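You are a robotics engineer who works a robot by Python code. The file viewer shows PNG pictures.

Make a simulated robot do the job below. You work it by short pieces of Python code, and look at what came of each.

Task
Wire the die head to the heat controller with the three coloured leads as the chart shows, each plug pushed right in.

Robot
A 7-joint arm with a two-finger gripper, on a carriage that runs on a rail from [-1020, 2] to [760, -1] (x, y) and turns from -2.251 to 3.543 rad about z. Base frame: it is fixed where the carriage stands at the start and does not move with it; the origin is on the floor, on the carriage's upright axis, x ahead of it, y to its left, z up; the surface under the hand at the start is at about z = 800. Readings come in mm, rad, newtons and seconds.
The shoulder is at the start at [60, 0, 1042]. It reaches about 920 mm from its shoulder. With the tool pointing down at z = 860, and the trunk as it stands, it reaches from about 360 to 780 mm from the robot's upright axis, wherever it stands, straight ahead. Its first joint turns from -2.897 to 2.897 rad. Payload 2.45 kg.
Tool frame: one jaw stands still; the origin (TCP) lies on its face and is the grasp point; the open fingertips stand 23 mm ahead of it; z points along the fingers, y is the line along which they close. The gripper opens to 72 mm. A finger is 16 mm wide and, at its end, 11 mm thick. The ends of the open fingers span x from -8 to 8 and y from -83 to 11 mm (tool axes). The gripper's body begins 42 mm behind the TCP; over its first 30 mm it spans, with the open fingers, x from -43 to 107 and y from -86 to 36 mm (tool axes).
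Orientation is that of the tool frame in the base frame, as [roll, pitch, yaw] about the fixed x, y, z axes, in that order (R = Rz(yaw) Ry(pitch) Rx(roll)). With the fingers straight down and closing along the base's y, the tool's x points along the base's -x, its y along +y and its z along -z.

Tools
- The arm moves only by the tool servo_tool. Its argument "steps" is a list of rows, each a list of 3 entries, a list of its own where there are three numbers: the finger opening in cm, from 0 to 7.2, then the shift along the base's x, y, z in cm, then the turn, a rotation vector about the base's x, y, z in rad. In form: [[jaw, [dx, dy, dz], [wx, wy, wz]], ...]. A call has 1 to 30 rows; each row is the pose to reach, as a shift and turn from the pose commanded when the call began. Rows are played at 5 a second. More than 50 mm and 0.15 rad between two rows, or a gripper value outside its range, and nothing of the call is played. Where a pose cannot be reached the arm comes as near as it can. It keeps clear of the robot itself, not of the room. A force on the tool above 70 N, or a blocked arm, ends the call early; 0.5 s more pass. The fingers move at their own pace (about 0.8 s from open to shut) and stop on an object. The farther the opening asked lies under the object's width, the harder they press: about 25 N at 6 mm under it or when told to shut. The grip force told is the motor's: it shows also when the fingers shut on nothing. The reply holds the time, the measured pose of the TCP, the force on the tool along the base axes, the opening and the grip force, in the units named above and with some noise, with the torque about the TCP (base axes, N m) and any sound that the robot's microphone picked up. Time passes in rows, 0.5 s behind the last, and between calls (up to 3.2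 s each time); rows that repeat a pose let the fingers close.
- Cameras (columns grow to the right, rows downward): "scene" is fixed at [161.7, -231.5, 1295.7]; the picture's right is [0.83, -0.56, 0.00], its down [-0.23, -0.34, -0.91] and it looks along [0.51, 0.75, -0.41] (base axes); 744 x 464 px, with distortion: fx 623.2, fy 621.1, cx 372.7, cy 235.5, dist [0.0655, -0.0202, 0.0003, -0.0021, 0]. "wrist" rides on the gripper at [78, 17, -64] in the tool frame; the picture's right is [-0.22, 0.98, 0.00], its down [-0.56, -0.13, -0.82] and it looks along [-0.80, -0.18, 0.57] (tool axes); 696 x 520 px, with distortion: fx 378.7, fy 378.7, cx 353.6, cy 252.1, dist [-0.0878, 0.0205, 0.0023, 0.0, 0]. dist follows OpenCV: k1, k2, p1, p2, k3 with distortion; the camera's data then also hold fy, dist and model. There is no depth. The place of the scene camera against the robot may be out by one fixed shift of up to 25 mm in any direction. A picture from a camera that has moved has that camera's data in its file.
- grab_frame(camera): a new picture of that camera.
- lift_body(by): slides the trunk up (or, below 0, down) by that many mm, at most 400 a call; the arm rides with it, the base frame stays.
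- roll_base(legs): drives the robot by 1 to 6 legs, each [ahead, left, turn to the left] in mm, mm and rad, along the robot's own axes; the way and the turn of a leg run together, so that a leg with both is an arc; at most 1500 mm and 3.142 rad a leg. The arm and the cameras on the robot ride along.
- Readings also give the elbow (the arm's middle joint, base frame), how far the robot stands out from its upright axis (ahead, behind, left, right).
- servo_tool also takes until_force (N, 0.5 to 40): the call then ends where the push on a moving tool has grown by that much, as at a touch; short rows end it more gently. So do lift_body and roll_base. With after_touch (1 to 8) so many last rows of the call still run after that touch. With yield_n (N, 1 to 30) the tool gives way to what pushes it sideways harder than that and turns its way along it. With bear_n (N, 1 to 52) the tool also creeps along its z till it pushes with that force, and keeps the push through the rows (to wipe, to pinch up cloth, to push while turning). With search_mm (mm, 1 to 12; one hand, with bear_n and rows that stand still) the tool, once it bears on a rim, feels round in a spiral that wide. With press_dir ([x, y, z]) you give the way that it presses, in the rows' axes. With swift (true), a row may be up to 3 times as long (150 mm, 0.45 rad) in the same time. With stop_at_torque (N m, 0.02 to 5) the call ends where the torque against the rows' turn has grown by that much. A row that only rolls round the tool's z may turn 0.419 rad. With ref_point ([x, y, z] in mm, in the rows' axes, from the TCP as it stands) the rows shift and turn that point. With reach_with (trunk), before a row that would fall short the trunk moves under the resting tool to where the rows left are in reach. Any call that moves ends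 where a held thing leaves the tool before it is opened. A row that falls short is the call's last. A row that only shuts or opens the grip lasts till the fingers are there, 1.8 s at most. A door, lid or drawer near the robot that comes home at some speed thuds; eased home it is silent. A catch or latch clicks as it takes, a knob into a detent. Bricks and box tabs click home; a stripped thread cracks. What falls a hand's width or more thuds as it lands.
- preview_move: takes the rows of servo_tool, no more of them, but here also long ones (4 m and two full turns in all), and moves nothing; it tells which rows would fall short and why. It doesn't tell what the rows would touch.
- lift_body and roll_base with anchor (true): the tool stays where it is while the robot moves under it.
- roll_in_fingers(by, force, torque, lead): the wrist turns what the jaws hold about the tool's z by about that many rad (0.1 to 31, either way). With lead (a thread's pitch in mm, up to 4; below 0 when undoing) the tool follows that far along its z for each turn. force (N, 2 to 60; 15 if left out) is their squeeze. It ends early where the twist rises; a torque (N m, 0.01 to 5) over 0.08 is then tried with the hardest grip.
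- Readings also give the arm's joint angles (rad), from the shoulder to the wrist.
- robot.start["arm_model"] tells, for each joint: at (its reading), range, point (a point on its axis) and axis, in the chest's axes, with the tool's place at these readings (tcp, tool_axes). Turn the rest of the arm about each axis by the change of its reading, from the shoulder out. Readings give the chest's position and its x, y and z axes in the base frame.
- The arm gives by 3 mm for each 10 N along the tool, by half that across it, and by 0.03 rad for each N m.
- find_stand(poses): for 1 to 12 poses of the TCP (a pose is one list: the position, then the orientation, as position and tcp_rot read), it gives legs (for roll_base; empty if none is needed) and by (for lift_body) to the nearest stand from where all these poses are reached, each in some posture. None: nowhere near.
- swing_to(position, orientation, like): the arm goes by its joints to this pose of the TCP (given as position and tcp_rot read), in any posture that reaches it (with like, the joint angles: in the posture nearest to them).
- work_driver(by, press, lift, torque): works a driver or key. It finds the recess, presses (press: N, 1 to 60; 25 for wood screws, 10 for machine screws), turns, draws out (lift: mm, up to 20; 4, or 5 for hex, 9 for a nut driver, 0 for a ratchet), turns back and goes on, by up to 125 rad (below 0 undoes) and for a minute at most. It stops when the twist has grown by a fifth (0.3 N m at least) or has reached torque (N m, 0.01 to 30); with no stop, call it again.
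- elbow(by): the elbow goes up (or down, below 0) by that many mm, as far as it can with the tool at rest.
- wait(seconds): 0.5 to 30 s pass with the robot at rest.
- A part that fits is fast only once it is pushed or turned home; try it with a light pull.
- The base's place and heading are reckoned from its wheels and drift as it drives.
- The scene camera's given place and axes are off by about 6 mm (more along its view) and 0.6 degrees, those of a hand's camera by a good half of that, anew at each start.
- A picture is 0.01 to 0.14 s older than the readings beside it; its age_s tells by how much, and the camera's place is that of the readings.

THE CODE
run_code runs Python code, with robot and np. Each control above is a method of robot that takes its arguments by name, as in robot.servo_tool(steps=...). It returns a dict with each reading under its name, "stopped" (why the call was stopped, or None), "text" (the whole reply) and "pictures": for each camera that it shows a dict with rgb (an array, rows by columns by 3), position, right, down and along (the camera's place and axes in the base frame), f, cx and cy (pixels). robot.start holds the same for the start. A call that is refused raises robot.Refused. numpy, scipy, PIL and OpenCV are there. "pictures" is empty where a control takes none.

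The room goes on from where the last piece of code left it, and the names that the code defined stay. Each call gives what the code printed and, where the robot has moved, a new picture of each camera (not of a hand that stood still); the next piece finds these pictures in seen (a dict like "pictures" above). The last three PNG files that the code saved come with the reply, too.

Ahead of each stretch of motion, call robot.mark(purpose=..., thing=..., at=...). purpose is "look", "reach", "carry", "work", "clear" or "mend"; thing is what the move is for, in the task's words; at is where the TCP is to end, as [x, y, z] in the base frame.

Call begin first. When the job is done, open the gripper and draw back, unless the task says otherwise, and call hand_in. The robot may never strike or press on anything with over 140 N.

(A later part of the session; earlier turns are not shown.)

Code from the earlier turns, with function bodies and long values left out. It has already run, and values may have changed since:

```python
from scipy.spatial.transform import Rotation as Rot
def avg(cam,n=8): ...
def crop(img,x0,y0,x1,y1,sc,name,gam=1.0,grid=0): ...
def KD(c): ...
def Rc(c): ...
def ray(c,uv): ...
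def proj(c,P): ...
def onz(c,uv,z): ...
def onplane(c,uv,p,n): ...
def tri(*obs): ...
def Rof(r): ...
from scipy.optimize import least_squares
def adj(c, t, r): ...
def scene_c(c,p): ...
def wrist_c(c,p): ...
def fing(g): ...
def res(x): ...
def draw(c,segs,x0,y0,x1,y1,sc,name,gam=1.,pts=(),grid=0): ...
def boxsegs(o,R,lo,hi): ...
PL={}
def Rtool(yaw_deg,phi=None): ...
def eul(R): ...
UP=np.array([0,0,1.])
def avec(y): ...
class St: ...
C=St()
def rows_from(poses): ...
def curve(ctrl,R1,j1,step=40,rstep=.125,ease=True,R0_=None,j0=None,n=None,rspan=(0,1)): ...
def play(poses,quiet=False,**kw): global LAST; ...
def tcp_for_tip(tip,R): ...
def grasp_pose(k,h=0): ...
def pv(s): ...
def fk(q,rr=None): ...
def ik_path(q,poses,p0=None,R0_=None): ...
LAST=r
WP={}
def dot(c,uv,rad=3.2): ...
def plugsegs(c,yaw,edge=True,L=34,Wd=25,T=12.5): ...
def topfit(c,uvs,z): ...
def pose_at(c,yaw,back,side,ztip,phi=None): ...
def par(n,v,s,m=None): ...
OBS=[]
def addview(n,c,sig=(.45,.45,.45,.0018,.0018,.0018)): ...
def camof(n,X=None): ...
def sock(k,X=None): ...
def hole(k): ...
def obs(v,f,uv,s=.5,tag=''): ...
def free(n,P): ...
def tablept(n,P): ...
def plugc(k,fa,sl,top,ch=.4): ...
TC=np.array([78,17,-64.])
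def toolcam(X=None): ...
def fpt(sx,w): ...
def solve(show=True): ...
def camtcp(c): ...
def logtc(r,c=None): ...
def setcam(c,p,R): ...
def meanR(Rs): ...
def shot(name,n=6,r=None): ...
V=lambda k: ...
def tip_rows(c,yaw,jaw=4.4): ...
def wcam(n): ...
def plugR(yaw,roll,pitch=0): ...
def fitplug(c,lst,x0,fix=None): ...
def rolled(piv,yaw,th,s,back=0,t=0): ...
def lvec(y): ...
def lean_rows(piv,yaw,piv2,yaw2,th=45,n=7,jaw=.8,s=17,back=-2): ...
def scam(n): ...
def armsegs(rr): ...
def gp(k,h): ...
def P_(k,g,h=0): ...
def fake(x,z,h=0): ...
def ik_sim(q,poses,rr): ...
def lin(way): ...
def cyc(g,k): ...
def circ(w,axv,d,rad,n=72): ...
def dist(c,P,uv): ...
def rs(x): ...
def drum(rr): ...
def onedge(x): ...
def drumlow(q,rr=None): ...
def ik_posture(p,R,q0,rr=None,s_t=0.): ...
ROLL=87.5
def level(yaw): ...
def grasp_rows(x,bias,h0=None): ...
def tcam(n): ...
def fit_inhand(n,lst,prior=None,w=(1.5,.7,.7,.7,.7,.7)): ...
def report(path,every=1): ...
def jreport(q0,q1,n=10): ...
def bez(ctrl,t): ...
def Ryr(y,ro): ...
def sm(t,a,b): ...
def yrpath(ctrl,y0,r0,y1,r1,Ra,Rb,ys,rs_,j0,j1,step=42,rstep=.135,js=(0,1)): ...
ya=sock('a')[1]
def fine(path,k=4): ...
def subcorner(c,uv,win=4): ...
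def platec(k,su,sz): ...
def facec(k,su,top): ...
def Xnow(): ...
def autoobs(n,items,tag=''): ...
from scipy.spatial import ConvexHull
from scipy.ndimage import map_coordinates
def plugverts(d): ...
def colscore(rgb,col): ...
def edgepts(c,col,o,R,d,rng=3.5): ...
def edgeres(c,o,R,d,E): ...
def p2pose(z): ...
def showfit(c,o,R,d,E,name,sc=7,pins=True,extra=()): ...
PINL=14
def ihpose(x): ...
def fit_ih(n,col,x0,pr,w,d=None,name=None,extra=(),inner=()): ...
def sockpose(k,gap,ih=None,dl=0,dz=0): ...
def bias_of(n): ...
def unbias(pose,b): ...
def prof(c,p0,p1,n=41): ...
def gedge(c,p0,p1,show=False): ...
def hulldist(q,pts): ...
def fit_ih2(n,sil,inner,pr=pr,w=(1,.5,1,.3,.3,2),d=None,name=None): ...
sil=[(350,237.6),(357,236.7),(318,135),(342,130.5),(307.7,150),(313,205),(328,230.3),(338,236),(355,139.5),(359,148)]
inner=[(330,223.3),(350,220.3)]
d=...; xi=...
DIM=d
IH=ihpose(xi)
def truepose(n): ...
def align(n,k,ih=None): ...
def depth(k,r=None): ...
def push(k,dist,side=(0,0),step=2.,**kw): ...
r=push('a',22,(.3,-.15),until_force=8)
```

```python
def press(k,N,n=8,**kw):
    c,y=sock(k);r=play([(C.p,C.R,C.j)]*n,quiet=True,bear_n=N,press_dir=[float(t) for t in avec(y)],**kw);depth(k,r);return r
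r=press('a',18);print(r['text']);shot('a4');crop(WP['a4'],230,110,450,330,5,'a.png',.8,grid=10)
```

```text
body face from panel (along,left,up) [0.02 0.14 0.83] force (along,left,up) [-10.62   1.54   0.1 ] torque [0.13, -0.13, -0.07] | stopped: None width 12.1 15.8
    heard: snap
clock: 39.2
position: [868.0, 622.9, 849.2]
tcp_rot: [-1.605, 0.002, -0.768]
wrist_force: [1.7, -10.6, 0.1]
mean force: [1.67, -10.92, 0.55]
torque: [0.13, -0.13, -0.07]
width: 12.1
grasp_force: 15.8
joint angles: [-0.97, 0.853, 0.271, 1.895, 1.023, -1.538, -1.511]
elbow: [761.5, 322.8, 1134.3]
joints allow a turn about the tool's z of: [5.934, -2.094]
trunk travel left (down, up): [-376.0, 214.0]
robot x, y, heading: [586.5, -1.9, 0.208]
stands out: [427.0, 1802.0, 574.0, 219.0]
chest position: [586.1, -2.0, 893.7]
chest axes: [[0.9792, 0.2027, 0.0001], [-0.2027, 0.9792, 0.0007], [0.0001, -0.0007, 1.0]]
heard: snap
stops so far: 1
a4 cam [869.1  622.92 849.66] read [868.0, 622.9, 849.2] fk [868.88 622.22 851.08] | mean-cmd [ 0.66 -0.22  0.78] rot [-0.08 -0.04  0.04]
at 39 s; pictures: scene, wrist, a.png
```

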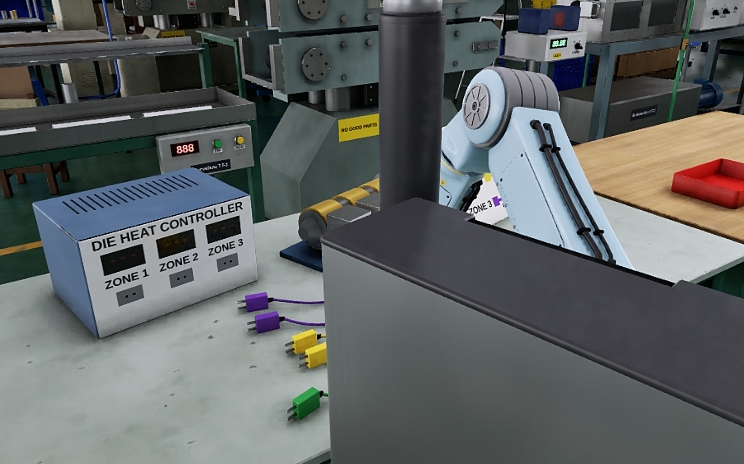

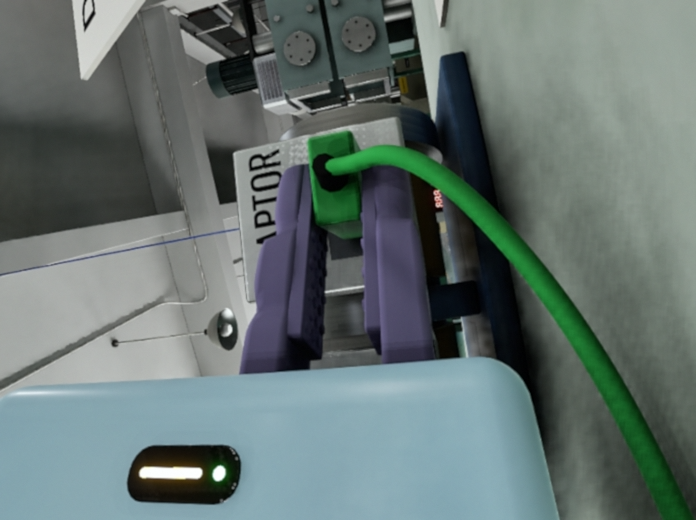

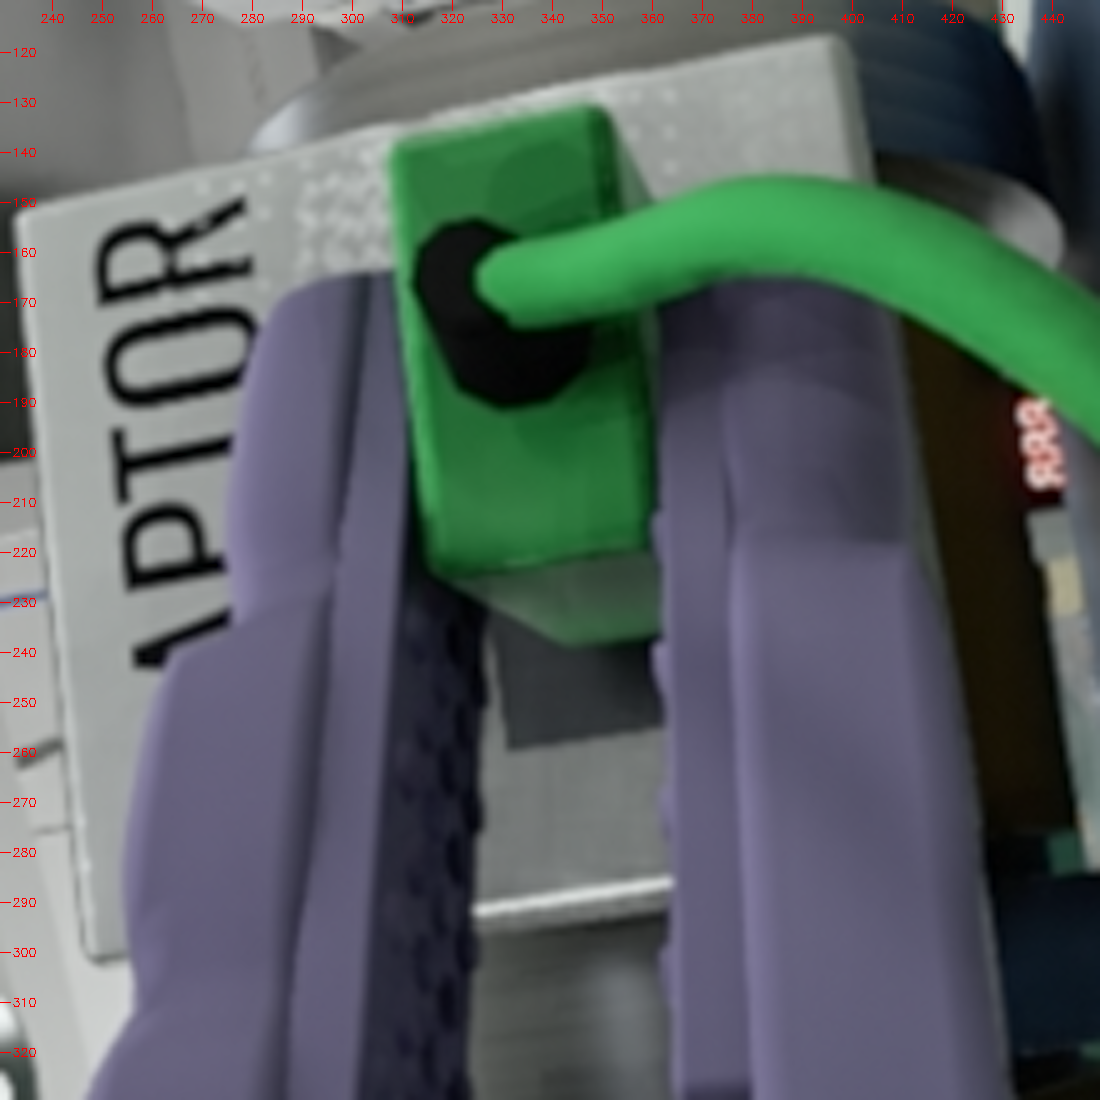

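```python
def tug(k,N=3.5):
    c,y=sock(k);a=avec(y);F=-np.array(LAST.get('mean force',LAST['wrist_force']))@a;d=(max(F,0)+N)*.19
    r=play([(C.p-a*d,C.R,C.j)]*3,quiet=True);print('pull',d,r.get('mean force'));depth(k,r);return r
r=tug('a')
```

```text
pull 2.739904648565673 [1.96, -6.26, 0.7]
body face from panel (along,left,up) [0.37 0.21 0.64] force (along,left,up) [-6.81 -1.01  0.5 ] torque [0.13, -0.11, -0.15] | stopped: None width 12.1 15.9
at 40 s; pictures: scene, wrist
```

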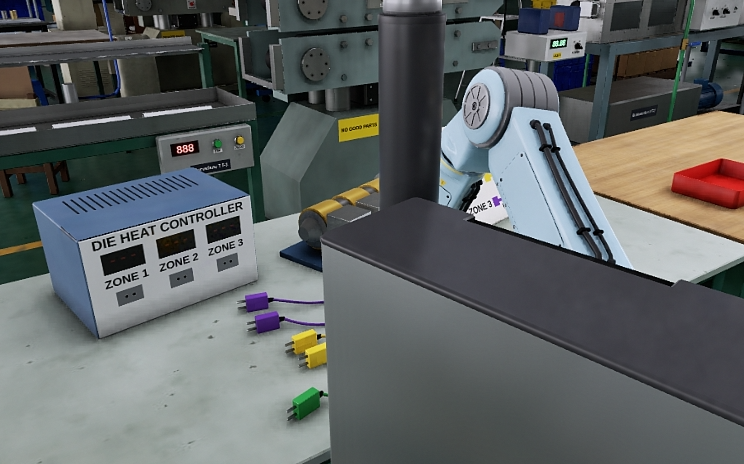

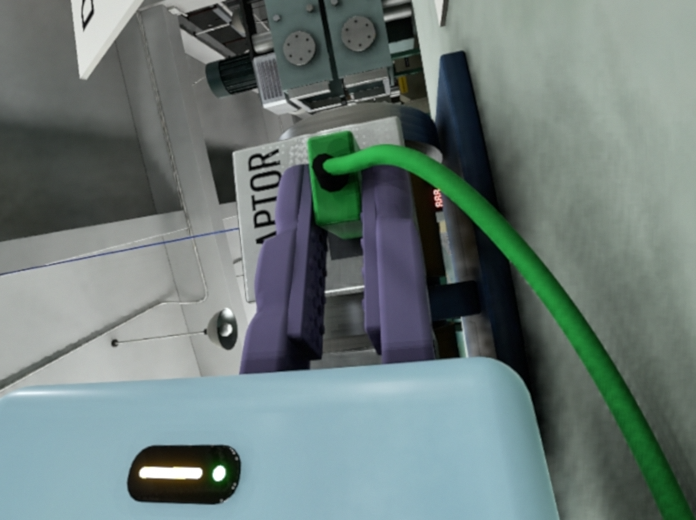

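```python
def tug(k,N=3.,comp=.55):
    c,y=sock(k);a=avec(y);F=-np.array(LAST.get('mean force',LAST['wrist_force']))@a;d=(F+N)*comp
    r=play([(C.p-a*d*.6,C.R,C.j)]+[(C.p-a*d,C.R,C.j)]*3,quiet=True);print('pull',d,r.get('mean force'));depth(k,r);return r
r=tug('a');shot('a5')
print(subcorner(WP['a4'],(331,259.5)),subcorner(WP['a5'],(331,259.5)))
```

```text
pull 5.257815430026604 [1.35, 6.41, 1.85]
body face from panel (along,left,up) [0.31 0.24 0.39] force (along,left,up) [ 5.62 -3.12  1.5 ] torque [0.13, -0.15, -0.05] | stopped: None width 12.1 15.7
a5 cam [868.58 623.36 849.31] read [868.3, 623.1, 849.1] fk [868.87 622.39 850.23] | mean-cmd [-1.8   7.68  0.35] rot [ 0.01 -0.08  0.61]
[331.  259.5] [331.  259.5]
at 41 s; pictures: scene, wrist
```

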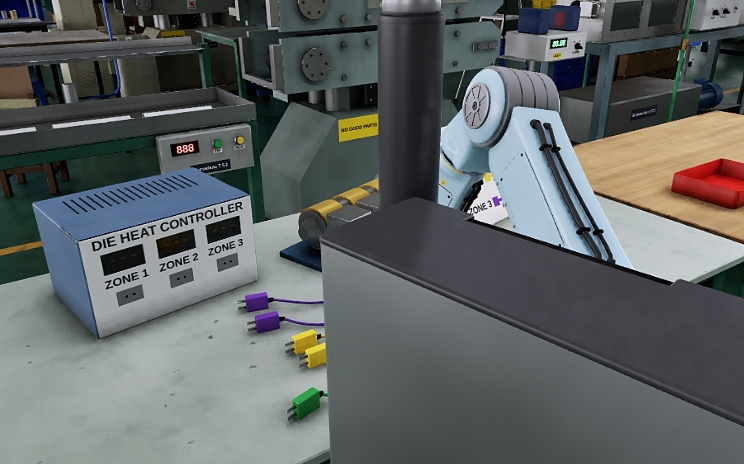

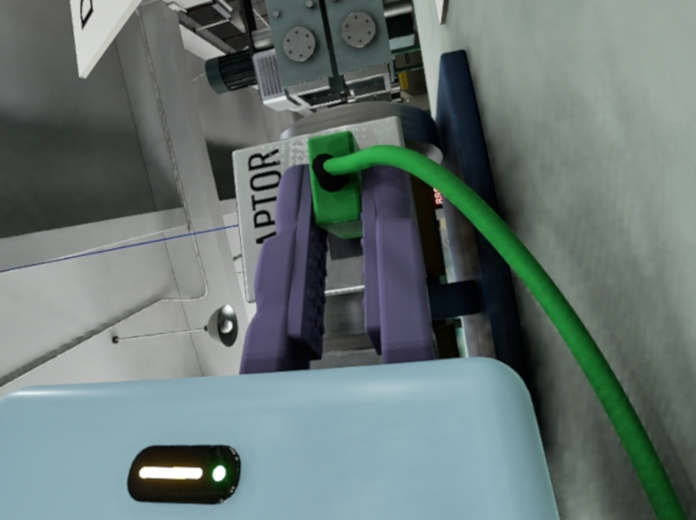

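```python
def resync(n): 
    w=WP[n];C.p=w['tcp'].copy();C.R=w['R'].copy()
# true commanded pose is about 2.4 mm behind the measured one (pull); keep the books relative to that
def release_rows(k,back,lat=0.,up=0.):
    c,y=sock(k);a=avec(y);p0=C.p+a*back+lvec(y)*lat+UP*up;z=C.R[:,2]
    return [(p0,C.R,1.6),(p0-UP*1.2,C.R,2.6),(p0-UP*1.8-z*10,C.R,2.8),(p0-UP*1.8-z*28,C.R,3.)]
C.p=WP['a5']['tcp']-avec(ya)*2.4+lvec(ya)*1.0-UP*.5;C.R=WP['a5']['R']
rel=release_rows('a',2.4,-1,.5)
def back_path(rel,k,g,ys,rs_,c2=None,h=45):
    y0=sock(k)[1];p,R,_=gp(g,h);p0=rel[-1][0];z=C.R[:,2]
    return yrpath([p0,p0-z*25+UP*75,p+[70,30,45] if c2 is None else c2,p],y0,ROLL,PL[g][1],0,rel[-1][1],R,ys,rs_,3.,3.4)
PL['y1']=(PL['y1'][0]+[2,0,0],PL['y1'][1])
qn=np.array(LAST['joint angles'])
for ys,rs_ in[((.1,.8),(.15,.9)),((.1,.75),(.2,.95)),((.2,.9),(.1,.8)),((.15,.9),(.15,.9))]:
    path=rel+back_path(rel,'a','y1',ys,rs_);qs=np.array(ik_path(qn,fine(path,3)))
    print(ys,rs_,len(path),'end',qs[-1],'maxstep',(np.abs(np.diff(qs,axis=0)).max()*3).round(2),'minJ2',qs[:,1].min().round(2),'elbow',fk(qs[-1])[2][3].round(0))
```

```text
(0.1, 0.8) (0.15, 0.9) 22 end [-0.62  0.65  1.12  2.07 -0.3   0.72 -1.44] maxstep 0.19 minJ2 0.42 elbow [ 796.  224. 1207.]
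(0.1, 0.75) (0.2, 0.95) 23 end [-0.55  0.76  1.28  2.07 -0.57  0.77 -1.21] maxstep 0.21 minJ2 0.42 elbow [ 831.  235. 1179.]
(0.2, 0.9) (0.1, 0.8) 23 end [-0.9   0.46  0.68  2.07  0.19  0.77 -1.94] maxstep 0.19 minJ2 0.36 elbow [ 716.  207. 1244.]
(0.15, 0.9) (0.15, 0.9) 22 end [-0.71  0.56  0.96  2.07 -0.08  0.72 -1.66] maxstep 0.19 minJ2 0.39 elbow [ 763.  216. 1226.]
at 41 s; pictures: none, as the robot has not moved
```

```python
path=rel+back_path(rel,'a','y1',(.1,.75),(.2,.95));report(path[3:],3);txt=pv(path);print(txt)
if txt.startswith('every'):
    robot.mark(purpose="clear",thing="green plug in the adaptor socket",at=[float(t) for t in rel[-1][0]])
    r=play(rel,quiet=True);print(r['stopped'],r['wrist_force'],r['width']);shot('a6')
    crop(WP['a6'],150,0,696,380,2.4,'a.png',.8,grid=20)
```

```text
tip [858. 614. 863.] low [871. 478. 828.] wrist [718. 465. 869.] drum 824 s 0.11 elbow [ 749.  307. 1153.] [-0.99  0.79  0.28  2.01  1.08 -1.61 -1.46]
tip [803. 588. 891.] low [853. 460. 860.] wrist [715. 405. 918.] drum 872 s 0.14 elbow [ 750.  252. 1205.] [-0.9   0.61  0.36  2.22  0.72 -1.38 -1.42]
tip [748. 563. 895.] low [829. 449. 873.] wrist [725. 373. 967.] drum 920 s 0.18 elbow [ 753.  196. 1240.] [-0.75  0.47  0.48  2.29  0.27 -0.91 -1.37]
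tip [693. 535. 894.] low [799. 443. 883.] wrist [ 733.  369. 1007.] drum 958 s 0.29 elbow [ 775.  157. 1251.] [-0.5   0.43  0.77  2.27 -0.29 -0.42 -1.17]
tip [636. 502. 888.] low [635. 493. 881.] wrist [ 722.  390. 1036.] drum 988 s 0.21 elbow [ 856.  151. 1213.] [-0.24  0.64  1.25  2.18 -0.65  0.18 -1.2 ]
tip [573. 463. 875.] low [580. 464. 871.] wrist [ 675.  423. 1048.] drum 1003 s 0.07 elbow [ 862.  194. 1186.] [-0.36  0.75  1.34  2.08 -0.62  0.66 -1.32]
tip [516. 432. 853.] low [523. 432. 849.] wrist [ 618.  433. 1030.] drum 987 s 0.03 elbow [ 831.  235. 1179.] [-0.55  0.76  1.28  2.07 -0.57  0.77 -1.21]
every row is in reach
None [0.2, -0.6, -0.7] 30.1
a6 cam [849.3  600.28 848.82] read [848.9, 601.3, 849.5] fk [849.02 600.86 850.92] | mean-cmd [-0.28 -1.8   1.07] rot [-0.41  0.33 -0.01]
at 42 s; pictures: scene, wrist, a.png
```

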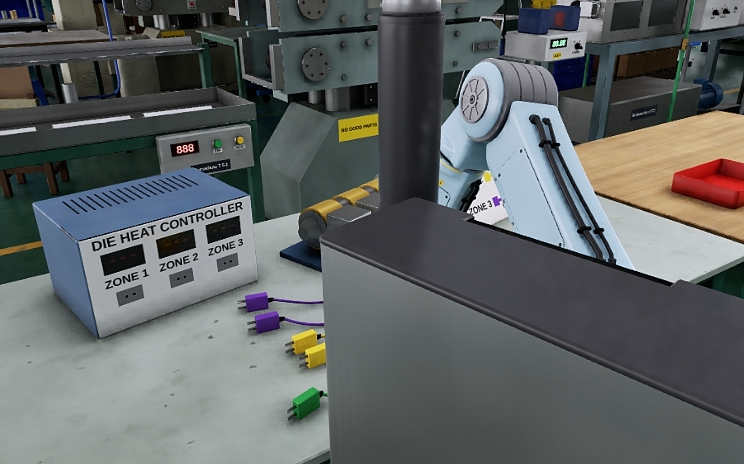

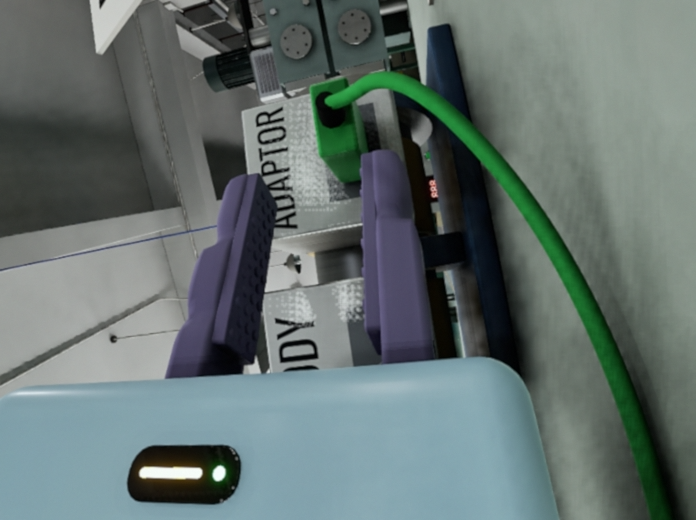

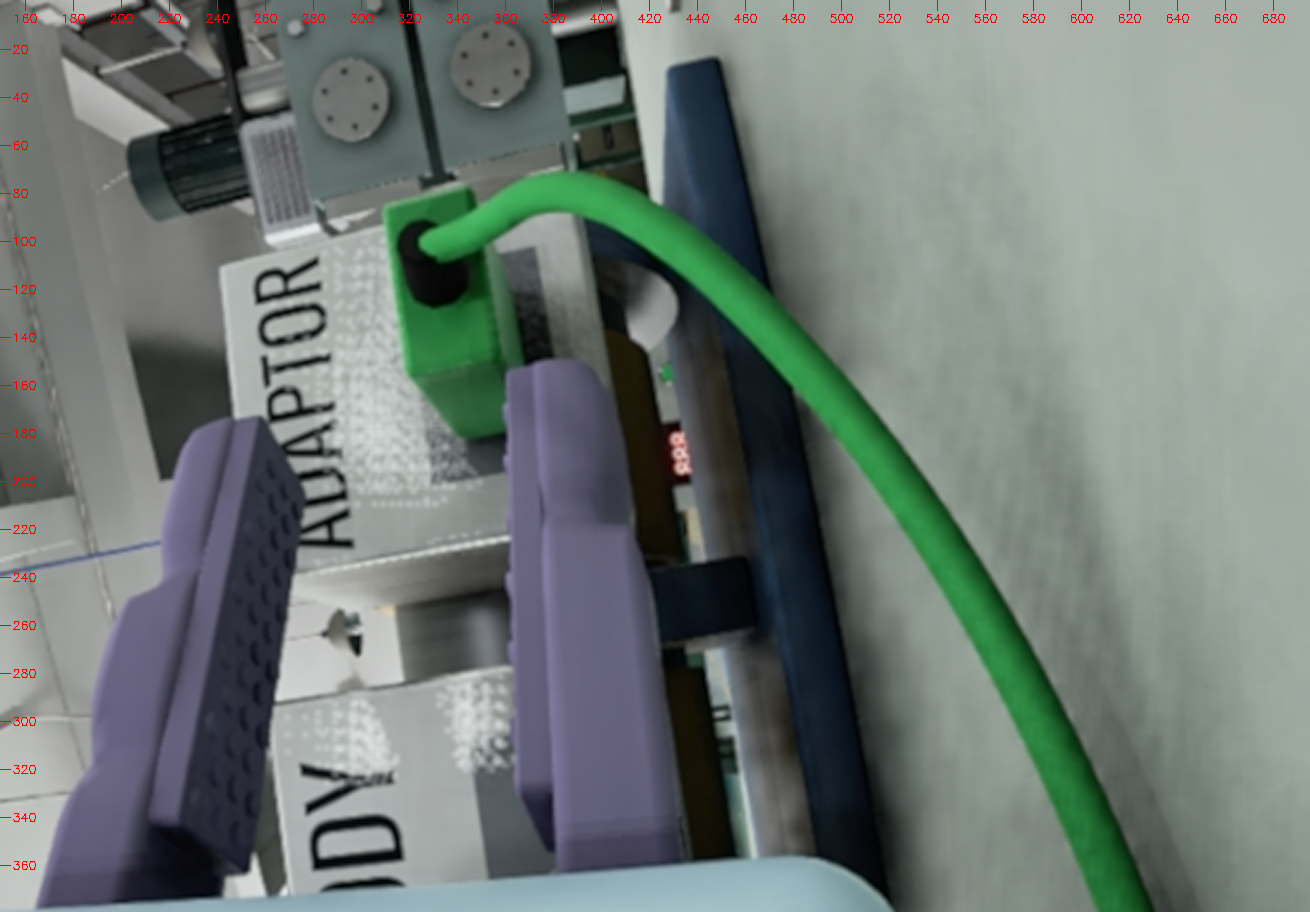

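```python
resync('a6');C.p-=np.array([.5,-.2,-.3])
path=back_path([(C.p.copy(),C.R.copy(),3.)],'a','y1',(.1,.75),(.2,.95))
robot.mark(purpose="reach",thing="yellow lead's first plug",at=[float(t) for t in path[-1][0]])
r=play(path);shot('y1v');crop(WP['y1v'],120,0,600,300,2.8,'b.png',.8,grid=20)
```

```text
clock: 46.7
position: [527.7, 432.6, 871.4]
tcp_rot: [3.139, 0.52, 0.009]
wrist_force: [0.9, -0.3, 0.6]
torque: [-0.01, 0.0, 0.02]
width: 34.1
grasp_force: 0.0
joint angles: [-0.546, 0.77, 1.276, 2.068, -0.579, 0.773, -1.208]
elbow: [831.0, 234.2, 1176.4]
joints allow a turn about the tool's z of: [5.411, -2.269]
trunk travel left (down, up): [-376.0, 214.0]
robot x, y, heading: [586.5, -1.9, 0.208]
stands out: [401.0, 1802.0, 512.0, 219.0]
chest position: [586.0, -1.5, 894.0]
chest axes: [[0.9792, 0.2027, 0.0], [-0.2027, 0.9792, 0.0], [0.0, 0.0, 1.0]]
stops so far: 1
meas-cmd [ 0.47  0.83 -1.52] [-0.13 -0.21 -0.01]
y1v cam [527.99 432.49 870.35] read [527.7, 432.6, 871.4] fk [528.99 432.21 871.88] | mean-cmd [ 1.    0.67 -1.71] rot [-0.16 -0.18  0.06]
at 47 s; pictures: scene, wrist, b.png
```

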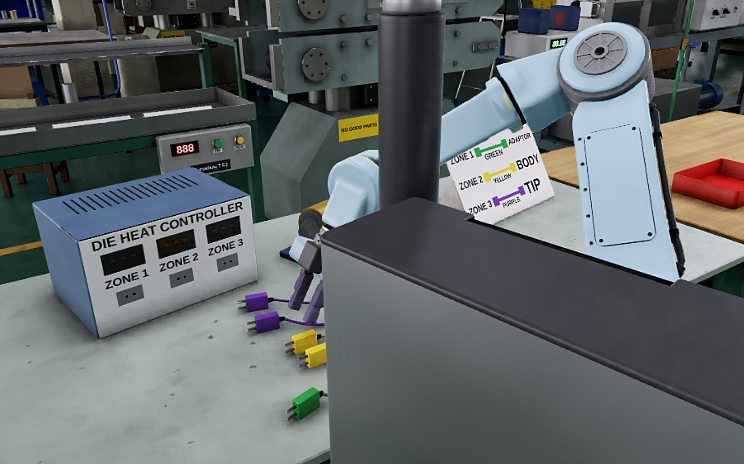

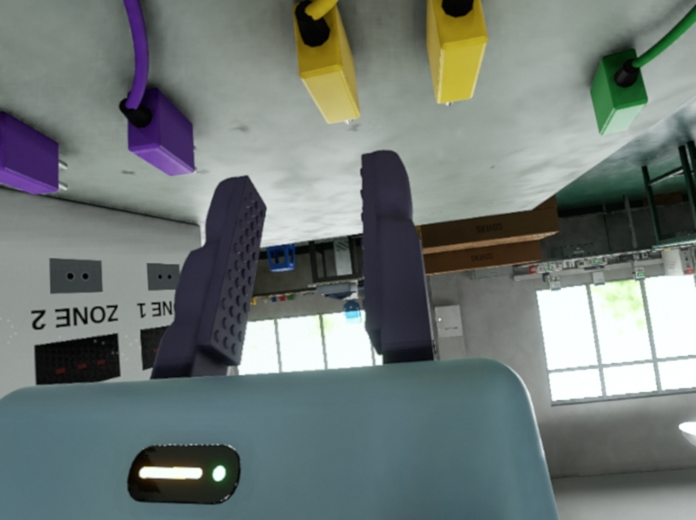

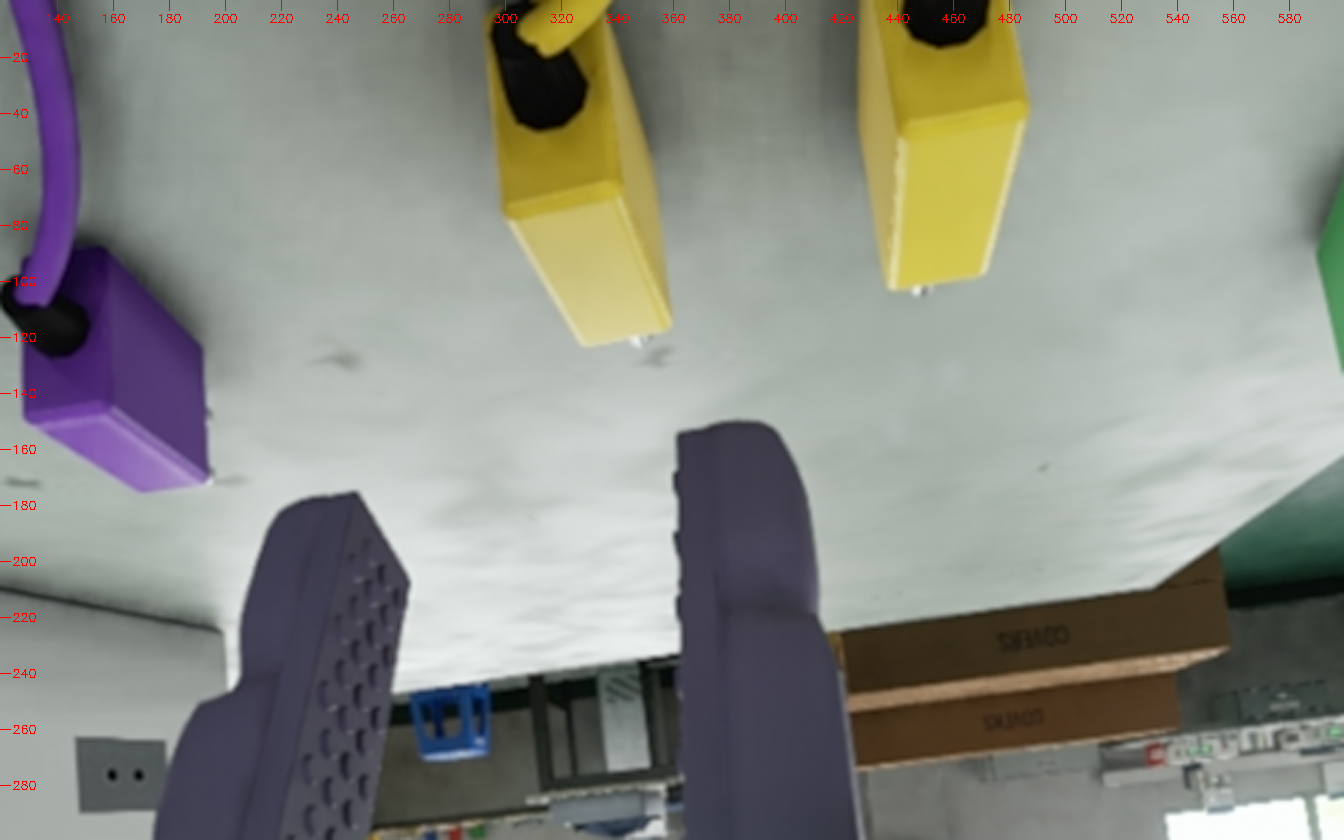

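```python
TZ=V('tz')[0]
xy1=fitplug(wcam('y1v'),[((1,1,1),(359.7,117.3)),((1,-1,1),(327.5,123.7)),((-1,-1,1),(299,76)),((-1,1,1),(341.5,67.5))],[516,440,813,181,0,0],onedge)
xy2=fitplug(wcam('y1v'),[((1,1,1),(472.5,97.3)),((1,-1,1),(436.5,103.7)),((-1,-1,1),(440,46)),((-1,1,1),(487.5,38))],[516,400,813,181,0,0],onedge)
rows=grasp_rows(xy1,WP['y1v']['tcp']-C.p);rows[-1]=(rows[-1][0],rows[-1][1],0.)
robot.mark(purpose="reach",thing="yellow lead's first plug",at=[float(t) for t in rows[-1][0]])
r=play(rows);shot('y1h');crop(WP['y1h'],296,120,376,275,7,'a.png',.9,grid=5)
```

```text
plug [516.08 438.85 813.2  179.92   0.09  -0.11] rms 0.24
plug [517.19 399.2  813.67 180.25   0.18  -0.29] rms 0.4
clock: 48.6
position: [526.5, 432.8, 828.3]
tcp_rot: [3.137, 0.521, -0.002]
wrist_force: [0.1, -0.7, 0.7]
torque: [0.0, 0.01, 0.02]
width: 12.5
grasp_force: 25.0
joint angles: [-0.609, 0.819, 1.176, 2.105, -0.611, 0.651, -1.155]
elbow: [831.1, 258.2, 1159.3]
joints allow a turn about the tool's z of: [5.585, -2.269]
trunk travel left (down, up): [-376.0, 214.0]
robot x, y, heading: [586.5, -1.9, 0.208]
stands out: [401.0, 1802.0, 514.0, 219.0]
chest position: [586.1, -1.5, 894.0]
chest axes: [[0.9792, 0.2027, 0.0], [-0.2027, 0.9792, 0.0], [0.0, 0.0, 1.0]]
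stops so far: 1
meas-cmd [ 0.92  0.63 -1.24] [-0.23 -0.15  0.1 ]
y1h cam [526.43 433.76 827.87] read [526.5, 432.8, 828.3] fk [526.8  433.   828.89] | mean-cmd [ 1.    1.02 -1.19] rot [-0.22 -0.12  0.17]
at 49 s; pictures: scene, wrist, a.png
```

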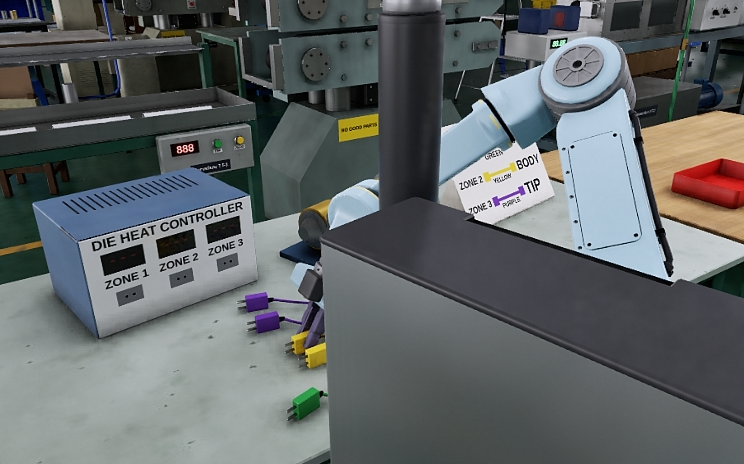

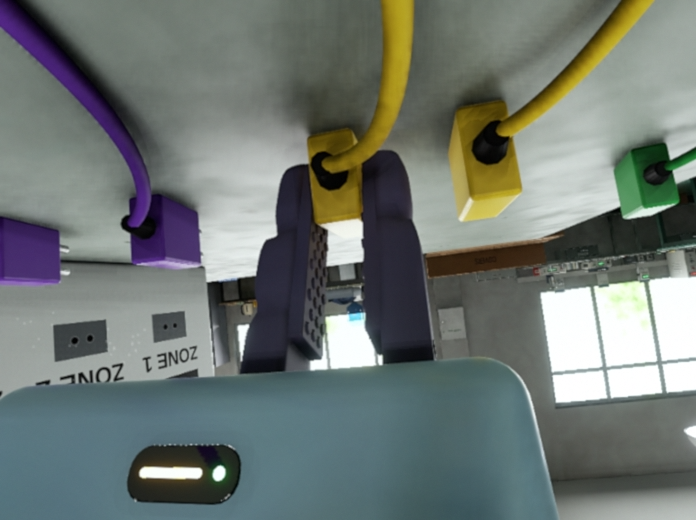

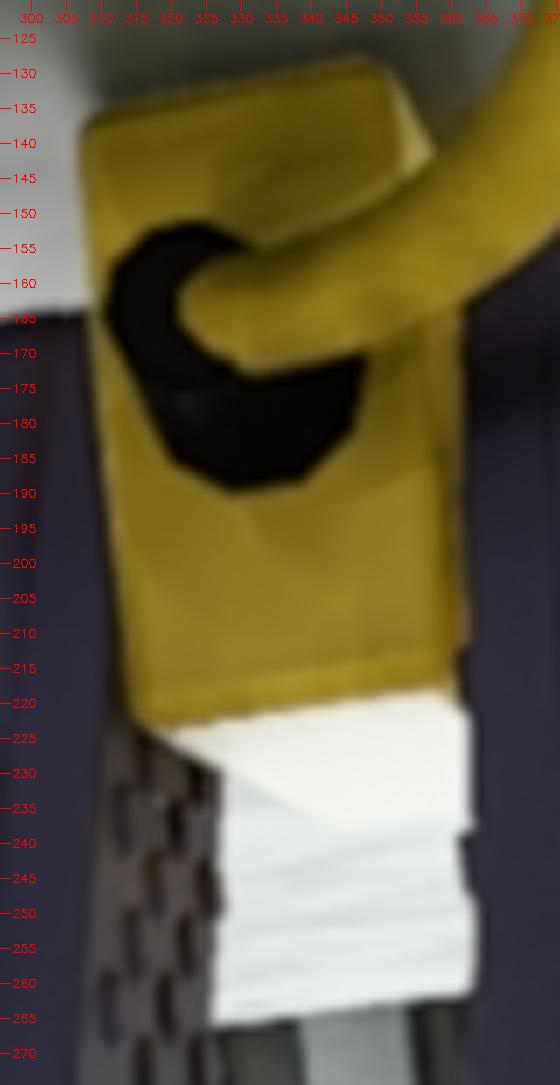

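```python
IH=ihpose(np.array([.5,-6.2,4.3,0,0,0.]))
def scan(k,y0,c2s,spans,gap=65,dz=22,lift=(0,15,110)):
    p,R=sockpose(k,gap,dz=dz);y1=sock(k)[1];qn=np.array(LAST['joint angles']);out={}
    for i,c2 in enumerate(c2s):
        for j,(ys,rs_) in enumerate(spans):
            path=yrpath([C.p,C.p+lift,c2,p],y0,0,y1,ROLL,C.R,R,ys,rs_,0,0);qs=np.array(ik_path(qn,fine(path,3)));out[i,j]=path
            qi=ik_path(qs[-1],[sockpose(k,0)+(0,)])[0]
            print((i,j),len(path),'end',qs[-1],'step %.2f'%(np.abs(np.diff(qs,axis=0)).max()*3),'minJ2 %.2f maxJ4 %.2f'%(qs[:,1].min(),qs[:,3].max()),'elbow',fk(qi)[2][3].round(0),'drum %.1f s %.2f'%drumlow(qi))
    return out
paths=scan('b',179.9,[[690,550,925]],[((.25,1),(.15,.88)),((.35,1),(.15,.8)),((.4,1),(.12,.75)),((.15,1),(.15,.9))])
```

```text
(0, 0) 18 end [-1.27  0.68 -0.01  2.23  1.12 -1.59 -1.23] step 0.32 minJ2 0.29 maxJ4 2.38 elbow [ 664.  325. 1153.] drum 810.5 s 0.21
(0, 1) 19 end [-1.02  0.7   0.29  2.23  1.16 -1.74 -1.32] step 0.25 minJ2 0.36 maxJ4 2.41 elbow [ 725.  321. 1146.] drum 812.1 s 0.14
(0, 2) 20 end [-0.88  0.73  0.47  2.23  1.18 -1.83 -1.37] step 0.25 minJ2 0.42 maxJ4 2.43 elbow [ 760.  318. 1135.] drum 813.2 s 0.09
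(0, 3) 18 end [-1.45  0.69 -0.24  2.23  1.09 -1.48 -1.15] step 0.37 minJ2 0.26 maxJ4 2.36 elbow [ 619.  327. 1149.] drum 809.5 s 0.27
at 49 s; pictures: none, as the robot has not moved
```

```python
path=paths[0,1];report(path,2);txt=pv(path);print(txt)
if txt.startswith('every'):
    robot.mark(purpose="carry",thing="yellow lead's first plug to the body socket",at=[float(t) for t in path[-1][0]])
    r=play(path);shot('b1');crop(WP['b1'],200,60,520,330,4,'a.png',.8,grid=10);crop(WP['b1'],296,120,376,275,7,'b.png',.9,grid=5)
```

```text
tip [516. 435. 827.] low [522. 435. 823.] wrist [ 618.  435. 1004.] drum 960 s 0.03 elbow [ 831.  249. 1167.] [-0.59  0.8   1.21  2.09 -0.6   0.7  -1.17]
tip [539. 458. 868.] low [546. 459. 864.] wrist [ 641.  431. 1044.] drum 999 s 0.07 elbow [ 842.  217. 1186.] [-0.47  0.74  1.3   2.06 -0.61  0.69 -1.24]
tip [566. 480. 885.] low [566. 470. 881.] wrist [ 668.  407. 1047.] drum 1001 s 0.14 elbow [ 851.  184. 1200.] [-0.36  0.7   1.33  2.13 -0.66  0.42 -1.23]
tip [594. 499. 894.] low [593. 491. 887.] wrist [ 680.  378. 1034.] drum 985 s 0.30 elbow [ 809.  157. 1237.] [-0.37  0.53  1.16  2.24 -0.63 -0.01 -1.06]
tip [624. 517. 900.] low [740. 437. 888.] wrist [ 682.  356. 1012.] drum 962 s 0.35 elbow [ 740.  155. 1263.] [-0.64  0.36  0.74  2.33 -0.3  -0.47 -1.09]
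tip [656. 531. 902.] low [758. 436. 882.] wrist [677. 344. 984.] drum 935 s 0.25 elbow [ 722.  175. 1259.] [-0.82  0.38  0.53  2.39  0.12 -0.84 -1.27]
tip [692. 543. 903.] low [778. 434. 875.] wrist [669. 346. 951.] drum 903 s 0.20 elbow [ 720.  208. 1242.] [-0.92  0.46  0.44  2.41  0.47 -1.23 -1.34]
tip [732. 552. 899.] low [798. 432. 866.] wrist [665. 359. 917.] drum 869 s 0.22 elbow [ 721.  247. 1218.] [-1.    0.57  0.38  2.38  0.78 -1.58 -1.33]
tip [786. 557. 886.] low [821. 424. 852.] wrist [672. 387. 895.] drum 848 s 0.23 elbow [ 724.  272. 1197.] [-1.03  0.64  0.33  2.29  1.04 -1.71 -1.32]
tip [828. 554. 871.] low [842. 418. 837.] wrist [689. 404. 880.] drum 832 s 0.24 elbow [ 732.  286. 1182.] [-1.02  0.7   0.29  2.23  1.16 -1.74 -1.32]
every row is in reach
clock: 52.9
position: [811.7, 538.9, 872.4]
tcp_rot: [-1.617, 0.007, -0.746]
wrist_force: [0.3, -0.9, 0.4]
torque: [-0.04, 0.0, -0.01]
width: 12.5
grasp_force: 25.2
joint angles: [-1.037, 0.695, 0.269, 2.227, 1.159, -1.719, -1.316]
elbow: [729.6, 286.4, 1180.3]
joints allow a turn about the tool's z of: [5.76, -1.745]
trunk travel left (down, up): [-376.0, 214.0]
robot x, y, heading: [586.5, -1.9, 0.208]
stands out: [401.0, 1802.0, 503.0, 219.0]
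chest position: [586.0, -1.4, 893.9]
chest axes: [[0.9792, 0.2027, 0.0], [-0.2027, 0.9792, -0.0001], [0.0, 0.0001, 1.0]]
stops so far: 1
meas-cmd [-0.39  1.85  0.57] [ 0.03  0.   -0.08]
b1 cam [813.58 538.81 871.46] read [811.7, 538.9, 872.4] fk [813.86 538.64 871.59] | mean-cmd [ 0.95  1.73 -0.01] rot [ 0.02  0.02 -0.1 ]
at 53 s; pictures: scene, wrist, a.png, b.png
```

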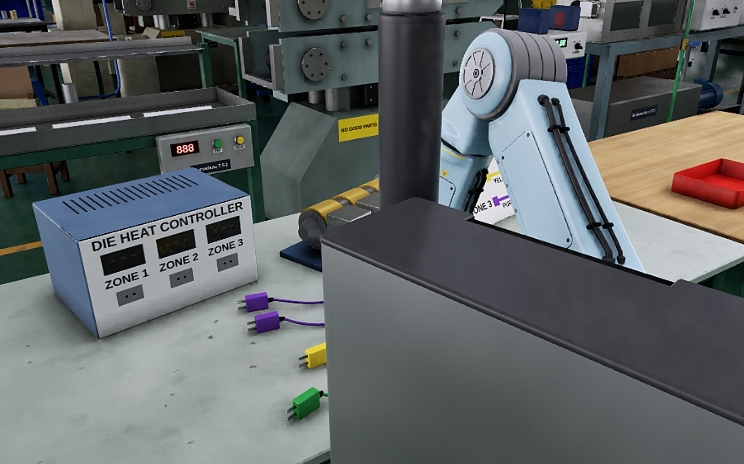

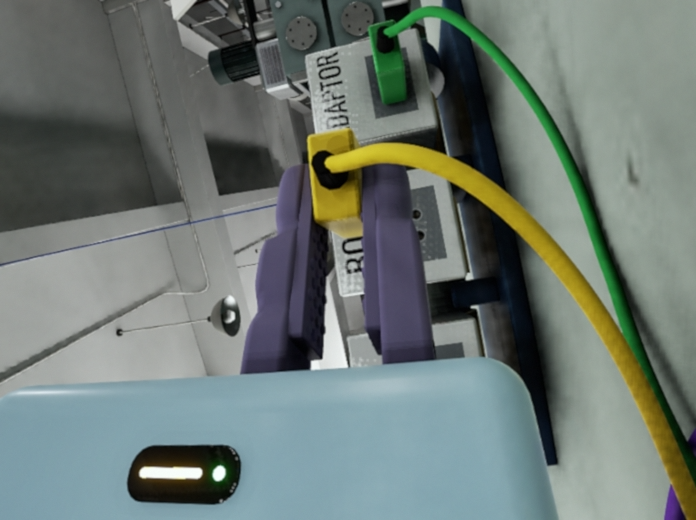

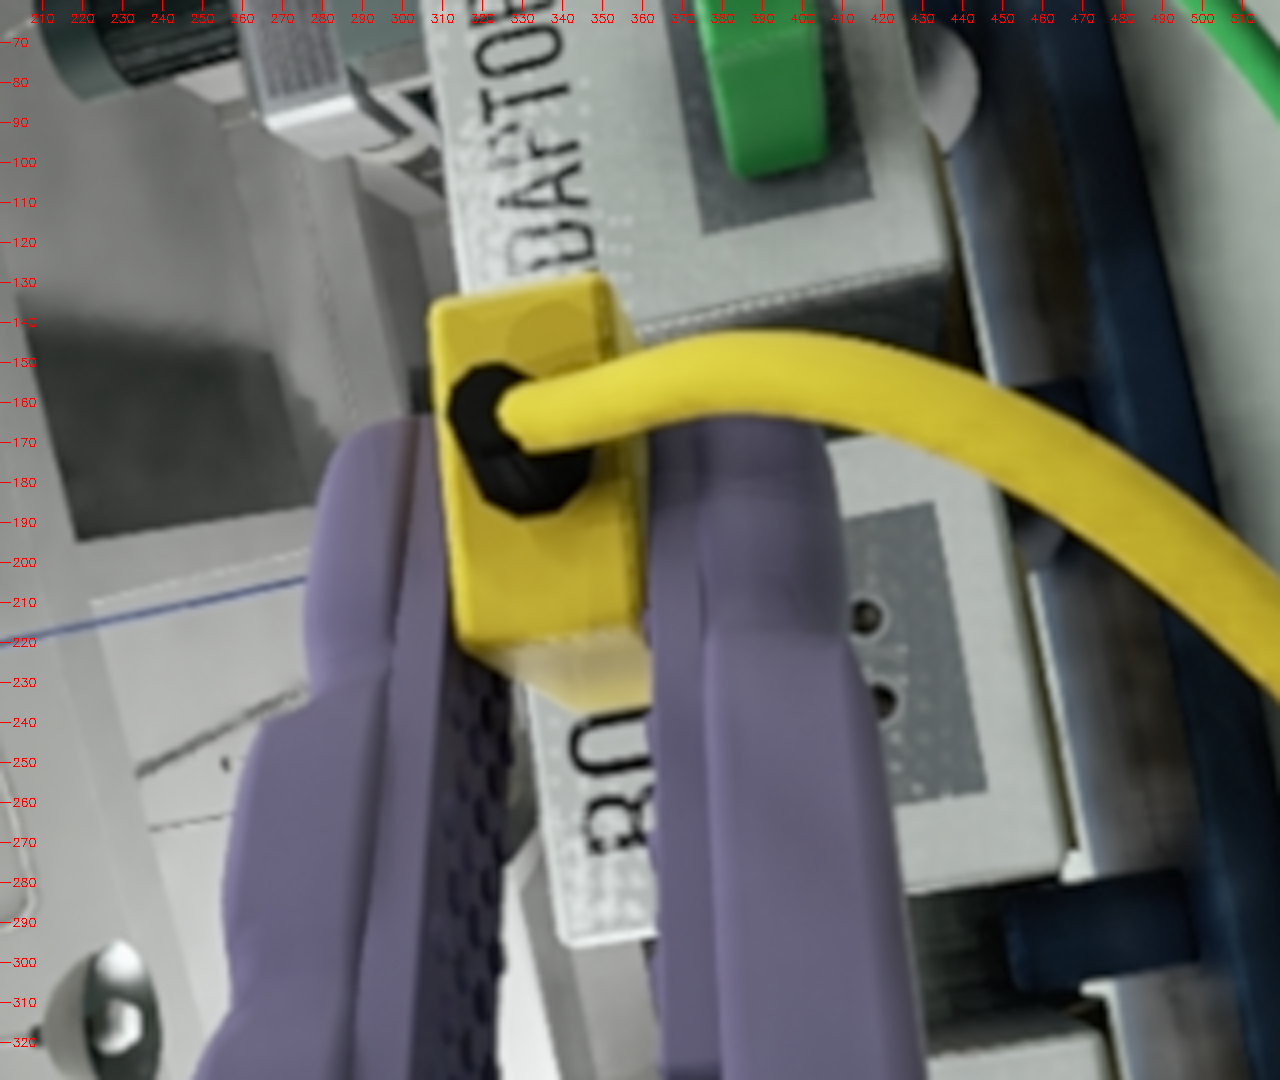

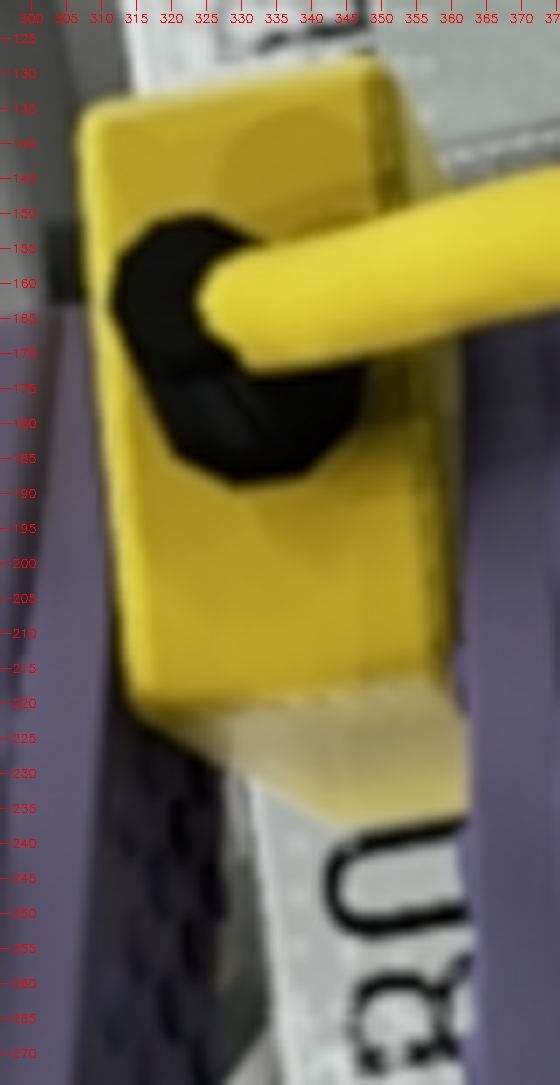

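```python
addview('b1',WP['b1'],(.7,.7,.7,.0018,.0018,.0018))
autoobs('b1',[('p','b',1,-1,(433.3,184.7)),('p','b',-1,-1,(446.5,257)),('p','a',-1,1,(375.3,118.3)),('p','a',-1,-1,(418,108.7))])
obs('b1',hole('bb'),(415.7,213.5),.5,'bb')
solve(False);print(V('die'),V('v_b1'))
xi=fit_ih2('b1',[(350,236.9),(357,236),(318,132.8),(342,128.3),(307.2,150),(312.4,205),(330,229.7),(338,234.6),(355,137.5),(359,145)],[(330,221.3),(350,218)],pr=np.array([.5,-6.25,4.3,0,0,0]))
IH=ihpose(xi)
def bias_true(n):
    p,R=truepose(n);w=WP[n];return p-w['cmd'][0],R@w['cmd'][1].T
def approach(k,n,name,what):
    b=bias_true(n);print('bias',b[0]);p,R=unbias(sockpose(k,19),b)
    path=curve([C.p,unbias(sockpose(k,40,dz=2),b)[0],p],R,0,step=14)
    robot.mark(purpose="carry",thing=what,at=[float(t) for t in p])
    r=play(path,until_force=6,quiet=True);depth(k);shot(name);crop(WP[name],230,110,450,330,5,'a.png',.8,grid=10);print('drum',drumlow(np.array(r['joint angles'])))
approach('b','b1','b2',"yellow lead's first plug to the body socket")
```

```text
b1 ('p', 'b', 1, -1) pred [434.54 183.12] meas [432.72 184.7 ]
b1 ('p', 'b', -1, -1) pred [448.18 255.63] meas [446.54 257.37]
b1 ('p', 'a', -1, 1) pred [376.85 116.99] meas [375.44 118.48]
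b1 ('p', 'a', -1, -1) pred [419.68 107.71] meas [417.76 109.26]
S rms 0.36 
v1 rms 0.4 [("('p', 't')", (np.float64(0.9), np.float64(-1.2)))]
v2 rms 0.29 
W0 rms 0.39 
T rms 0.27 
v3 rms 0.02 
v4 rms 0.27 
v5 rms 0.21 
a1 rms 0.74 
a2 rms 0.75 
b1 rms 0.26 
[798.93 632.   854.73  17.4   80.02] [ 0.4   0.03 -0.59 -0.    0.   -0.  ]
b1 in hand [ 0.62 -6.03  4.07  0.02  0.17 -0.28] res [-0.11 -0.06 -0.14 -0.19  0.12  0.18 -0.07  0.26  0.09  0.39  0.06 -0.25]
   pin tips px [360.67 195.44] [363.82 222.97]
bias [ 1.41  1.78 -0.69]
body face from panel (along,left,up) [-19.2    2.53  -0.02] force (along,left,up) [ 0.13 -0.25 -0.1 ] torque [0.0, 0.01, -0.02] | stopped: None width 12.5 24.8
b2 cam [796.18 581.03 847.55] read [794.8, 579.5, 850.2] fk [796.8  580.13 849.51] | mean-cmd [-0.74  1.22 -1.68] rot [-0.1   0.25  0.05]
drum (np.float64(811.2899134951639), np.float64(0.18879964928280707))
at 55 s; pictures: scene, wrist, a.png
```

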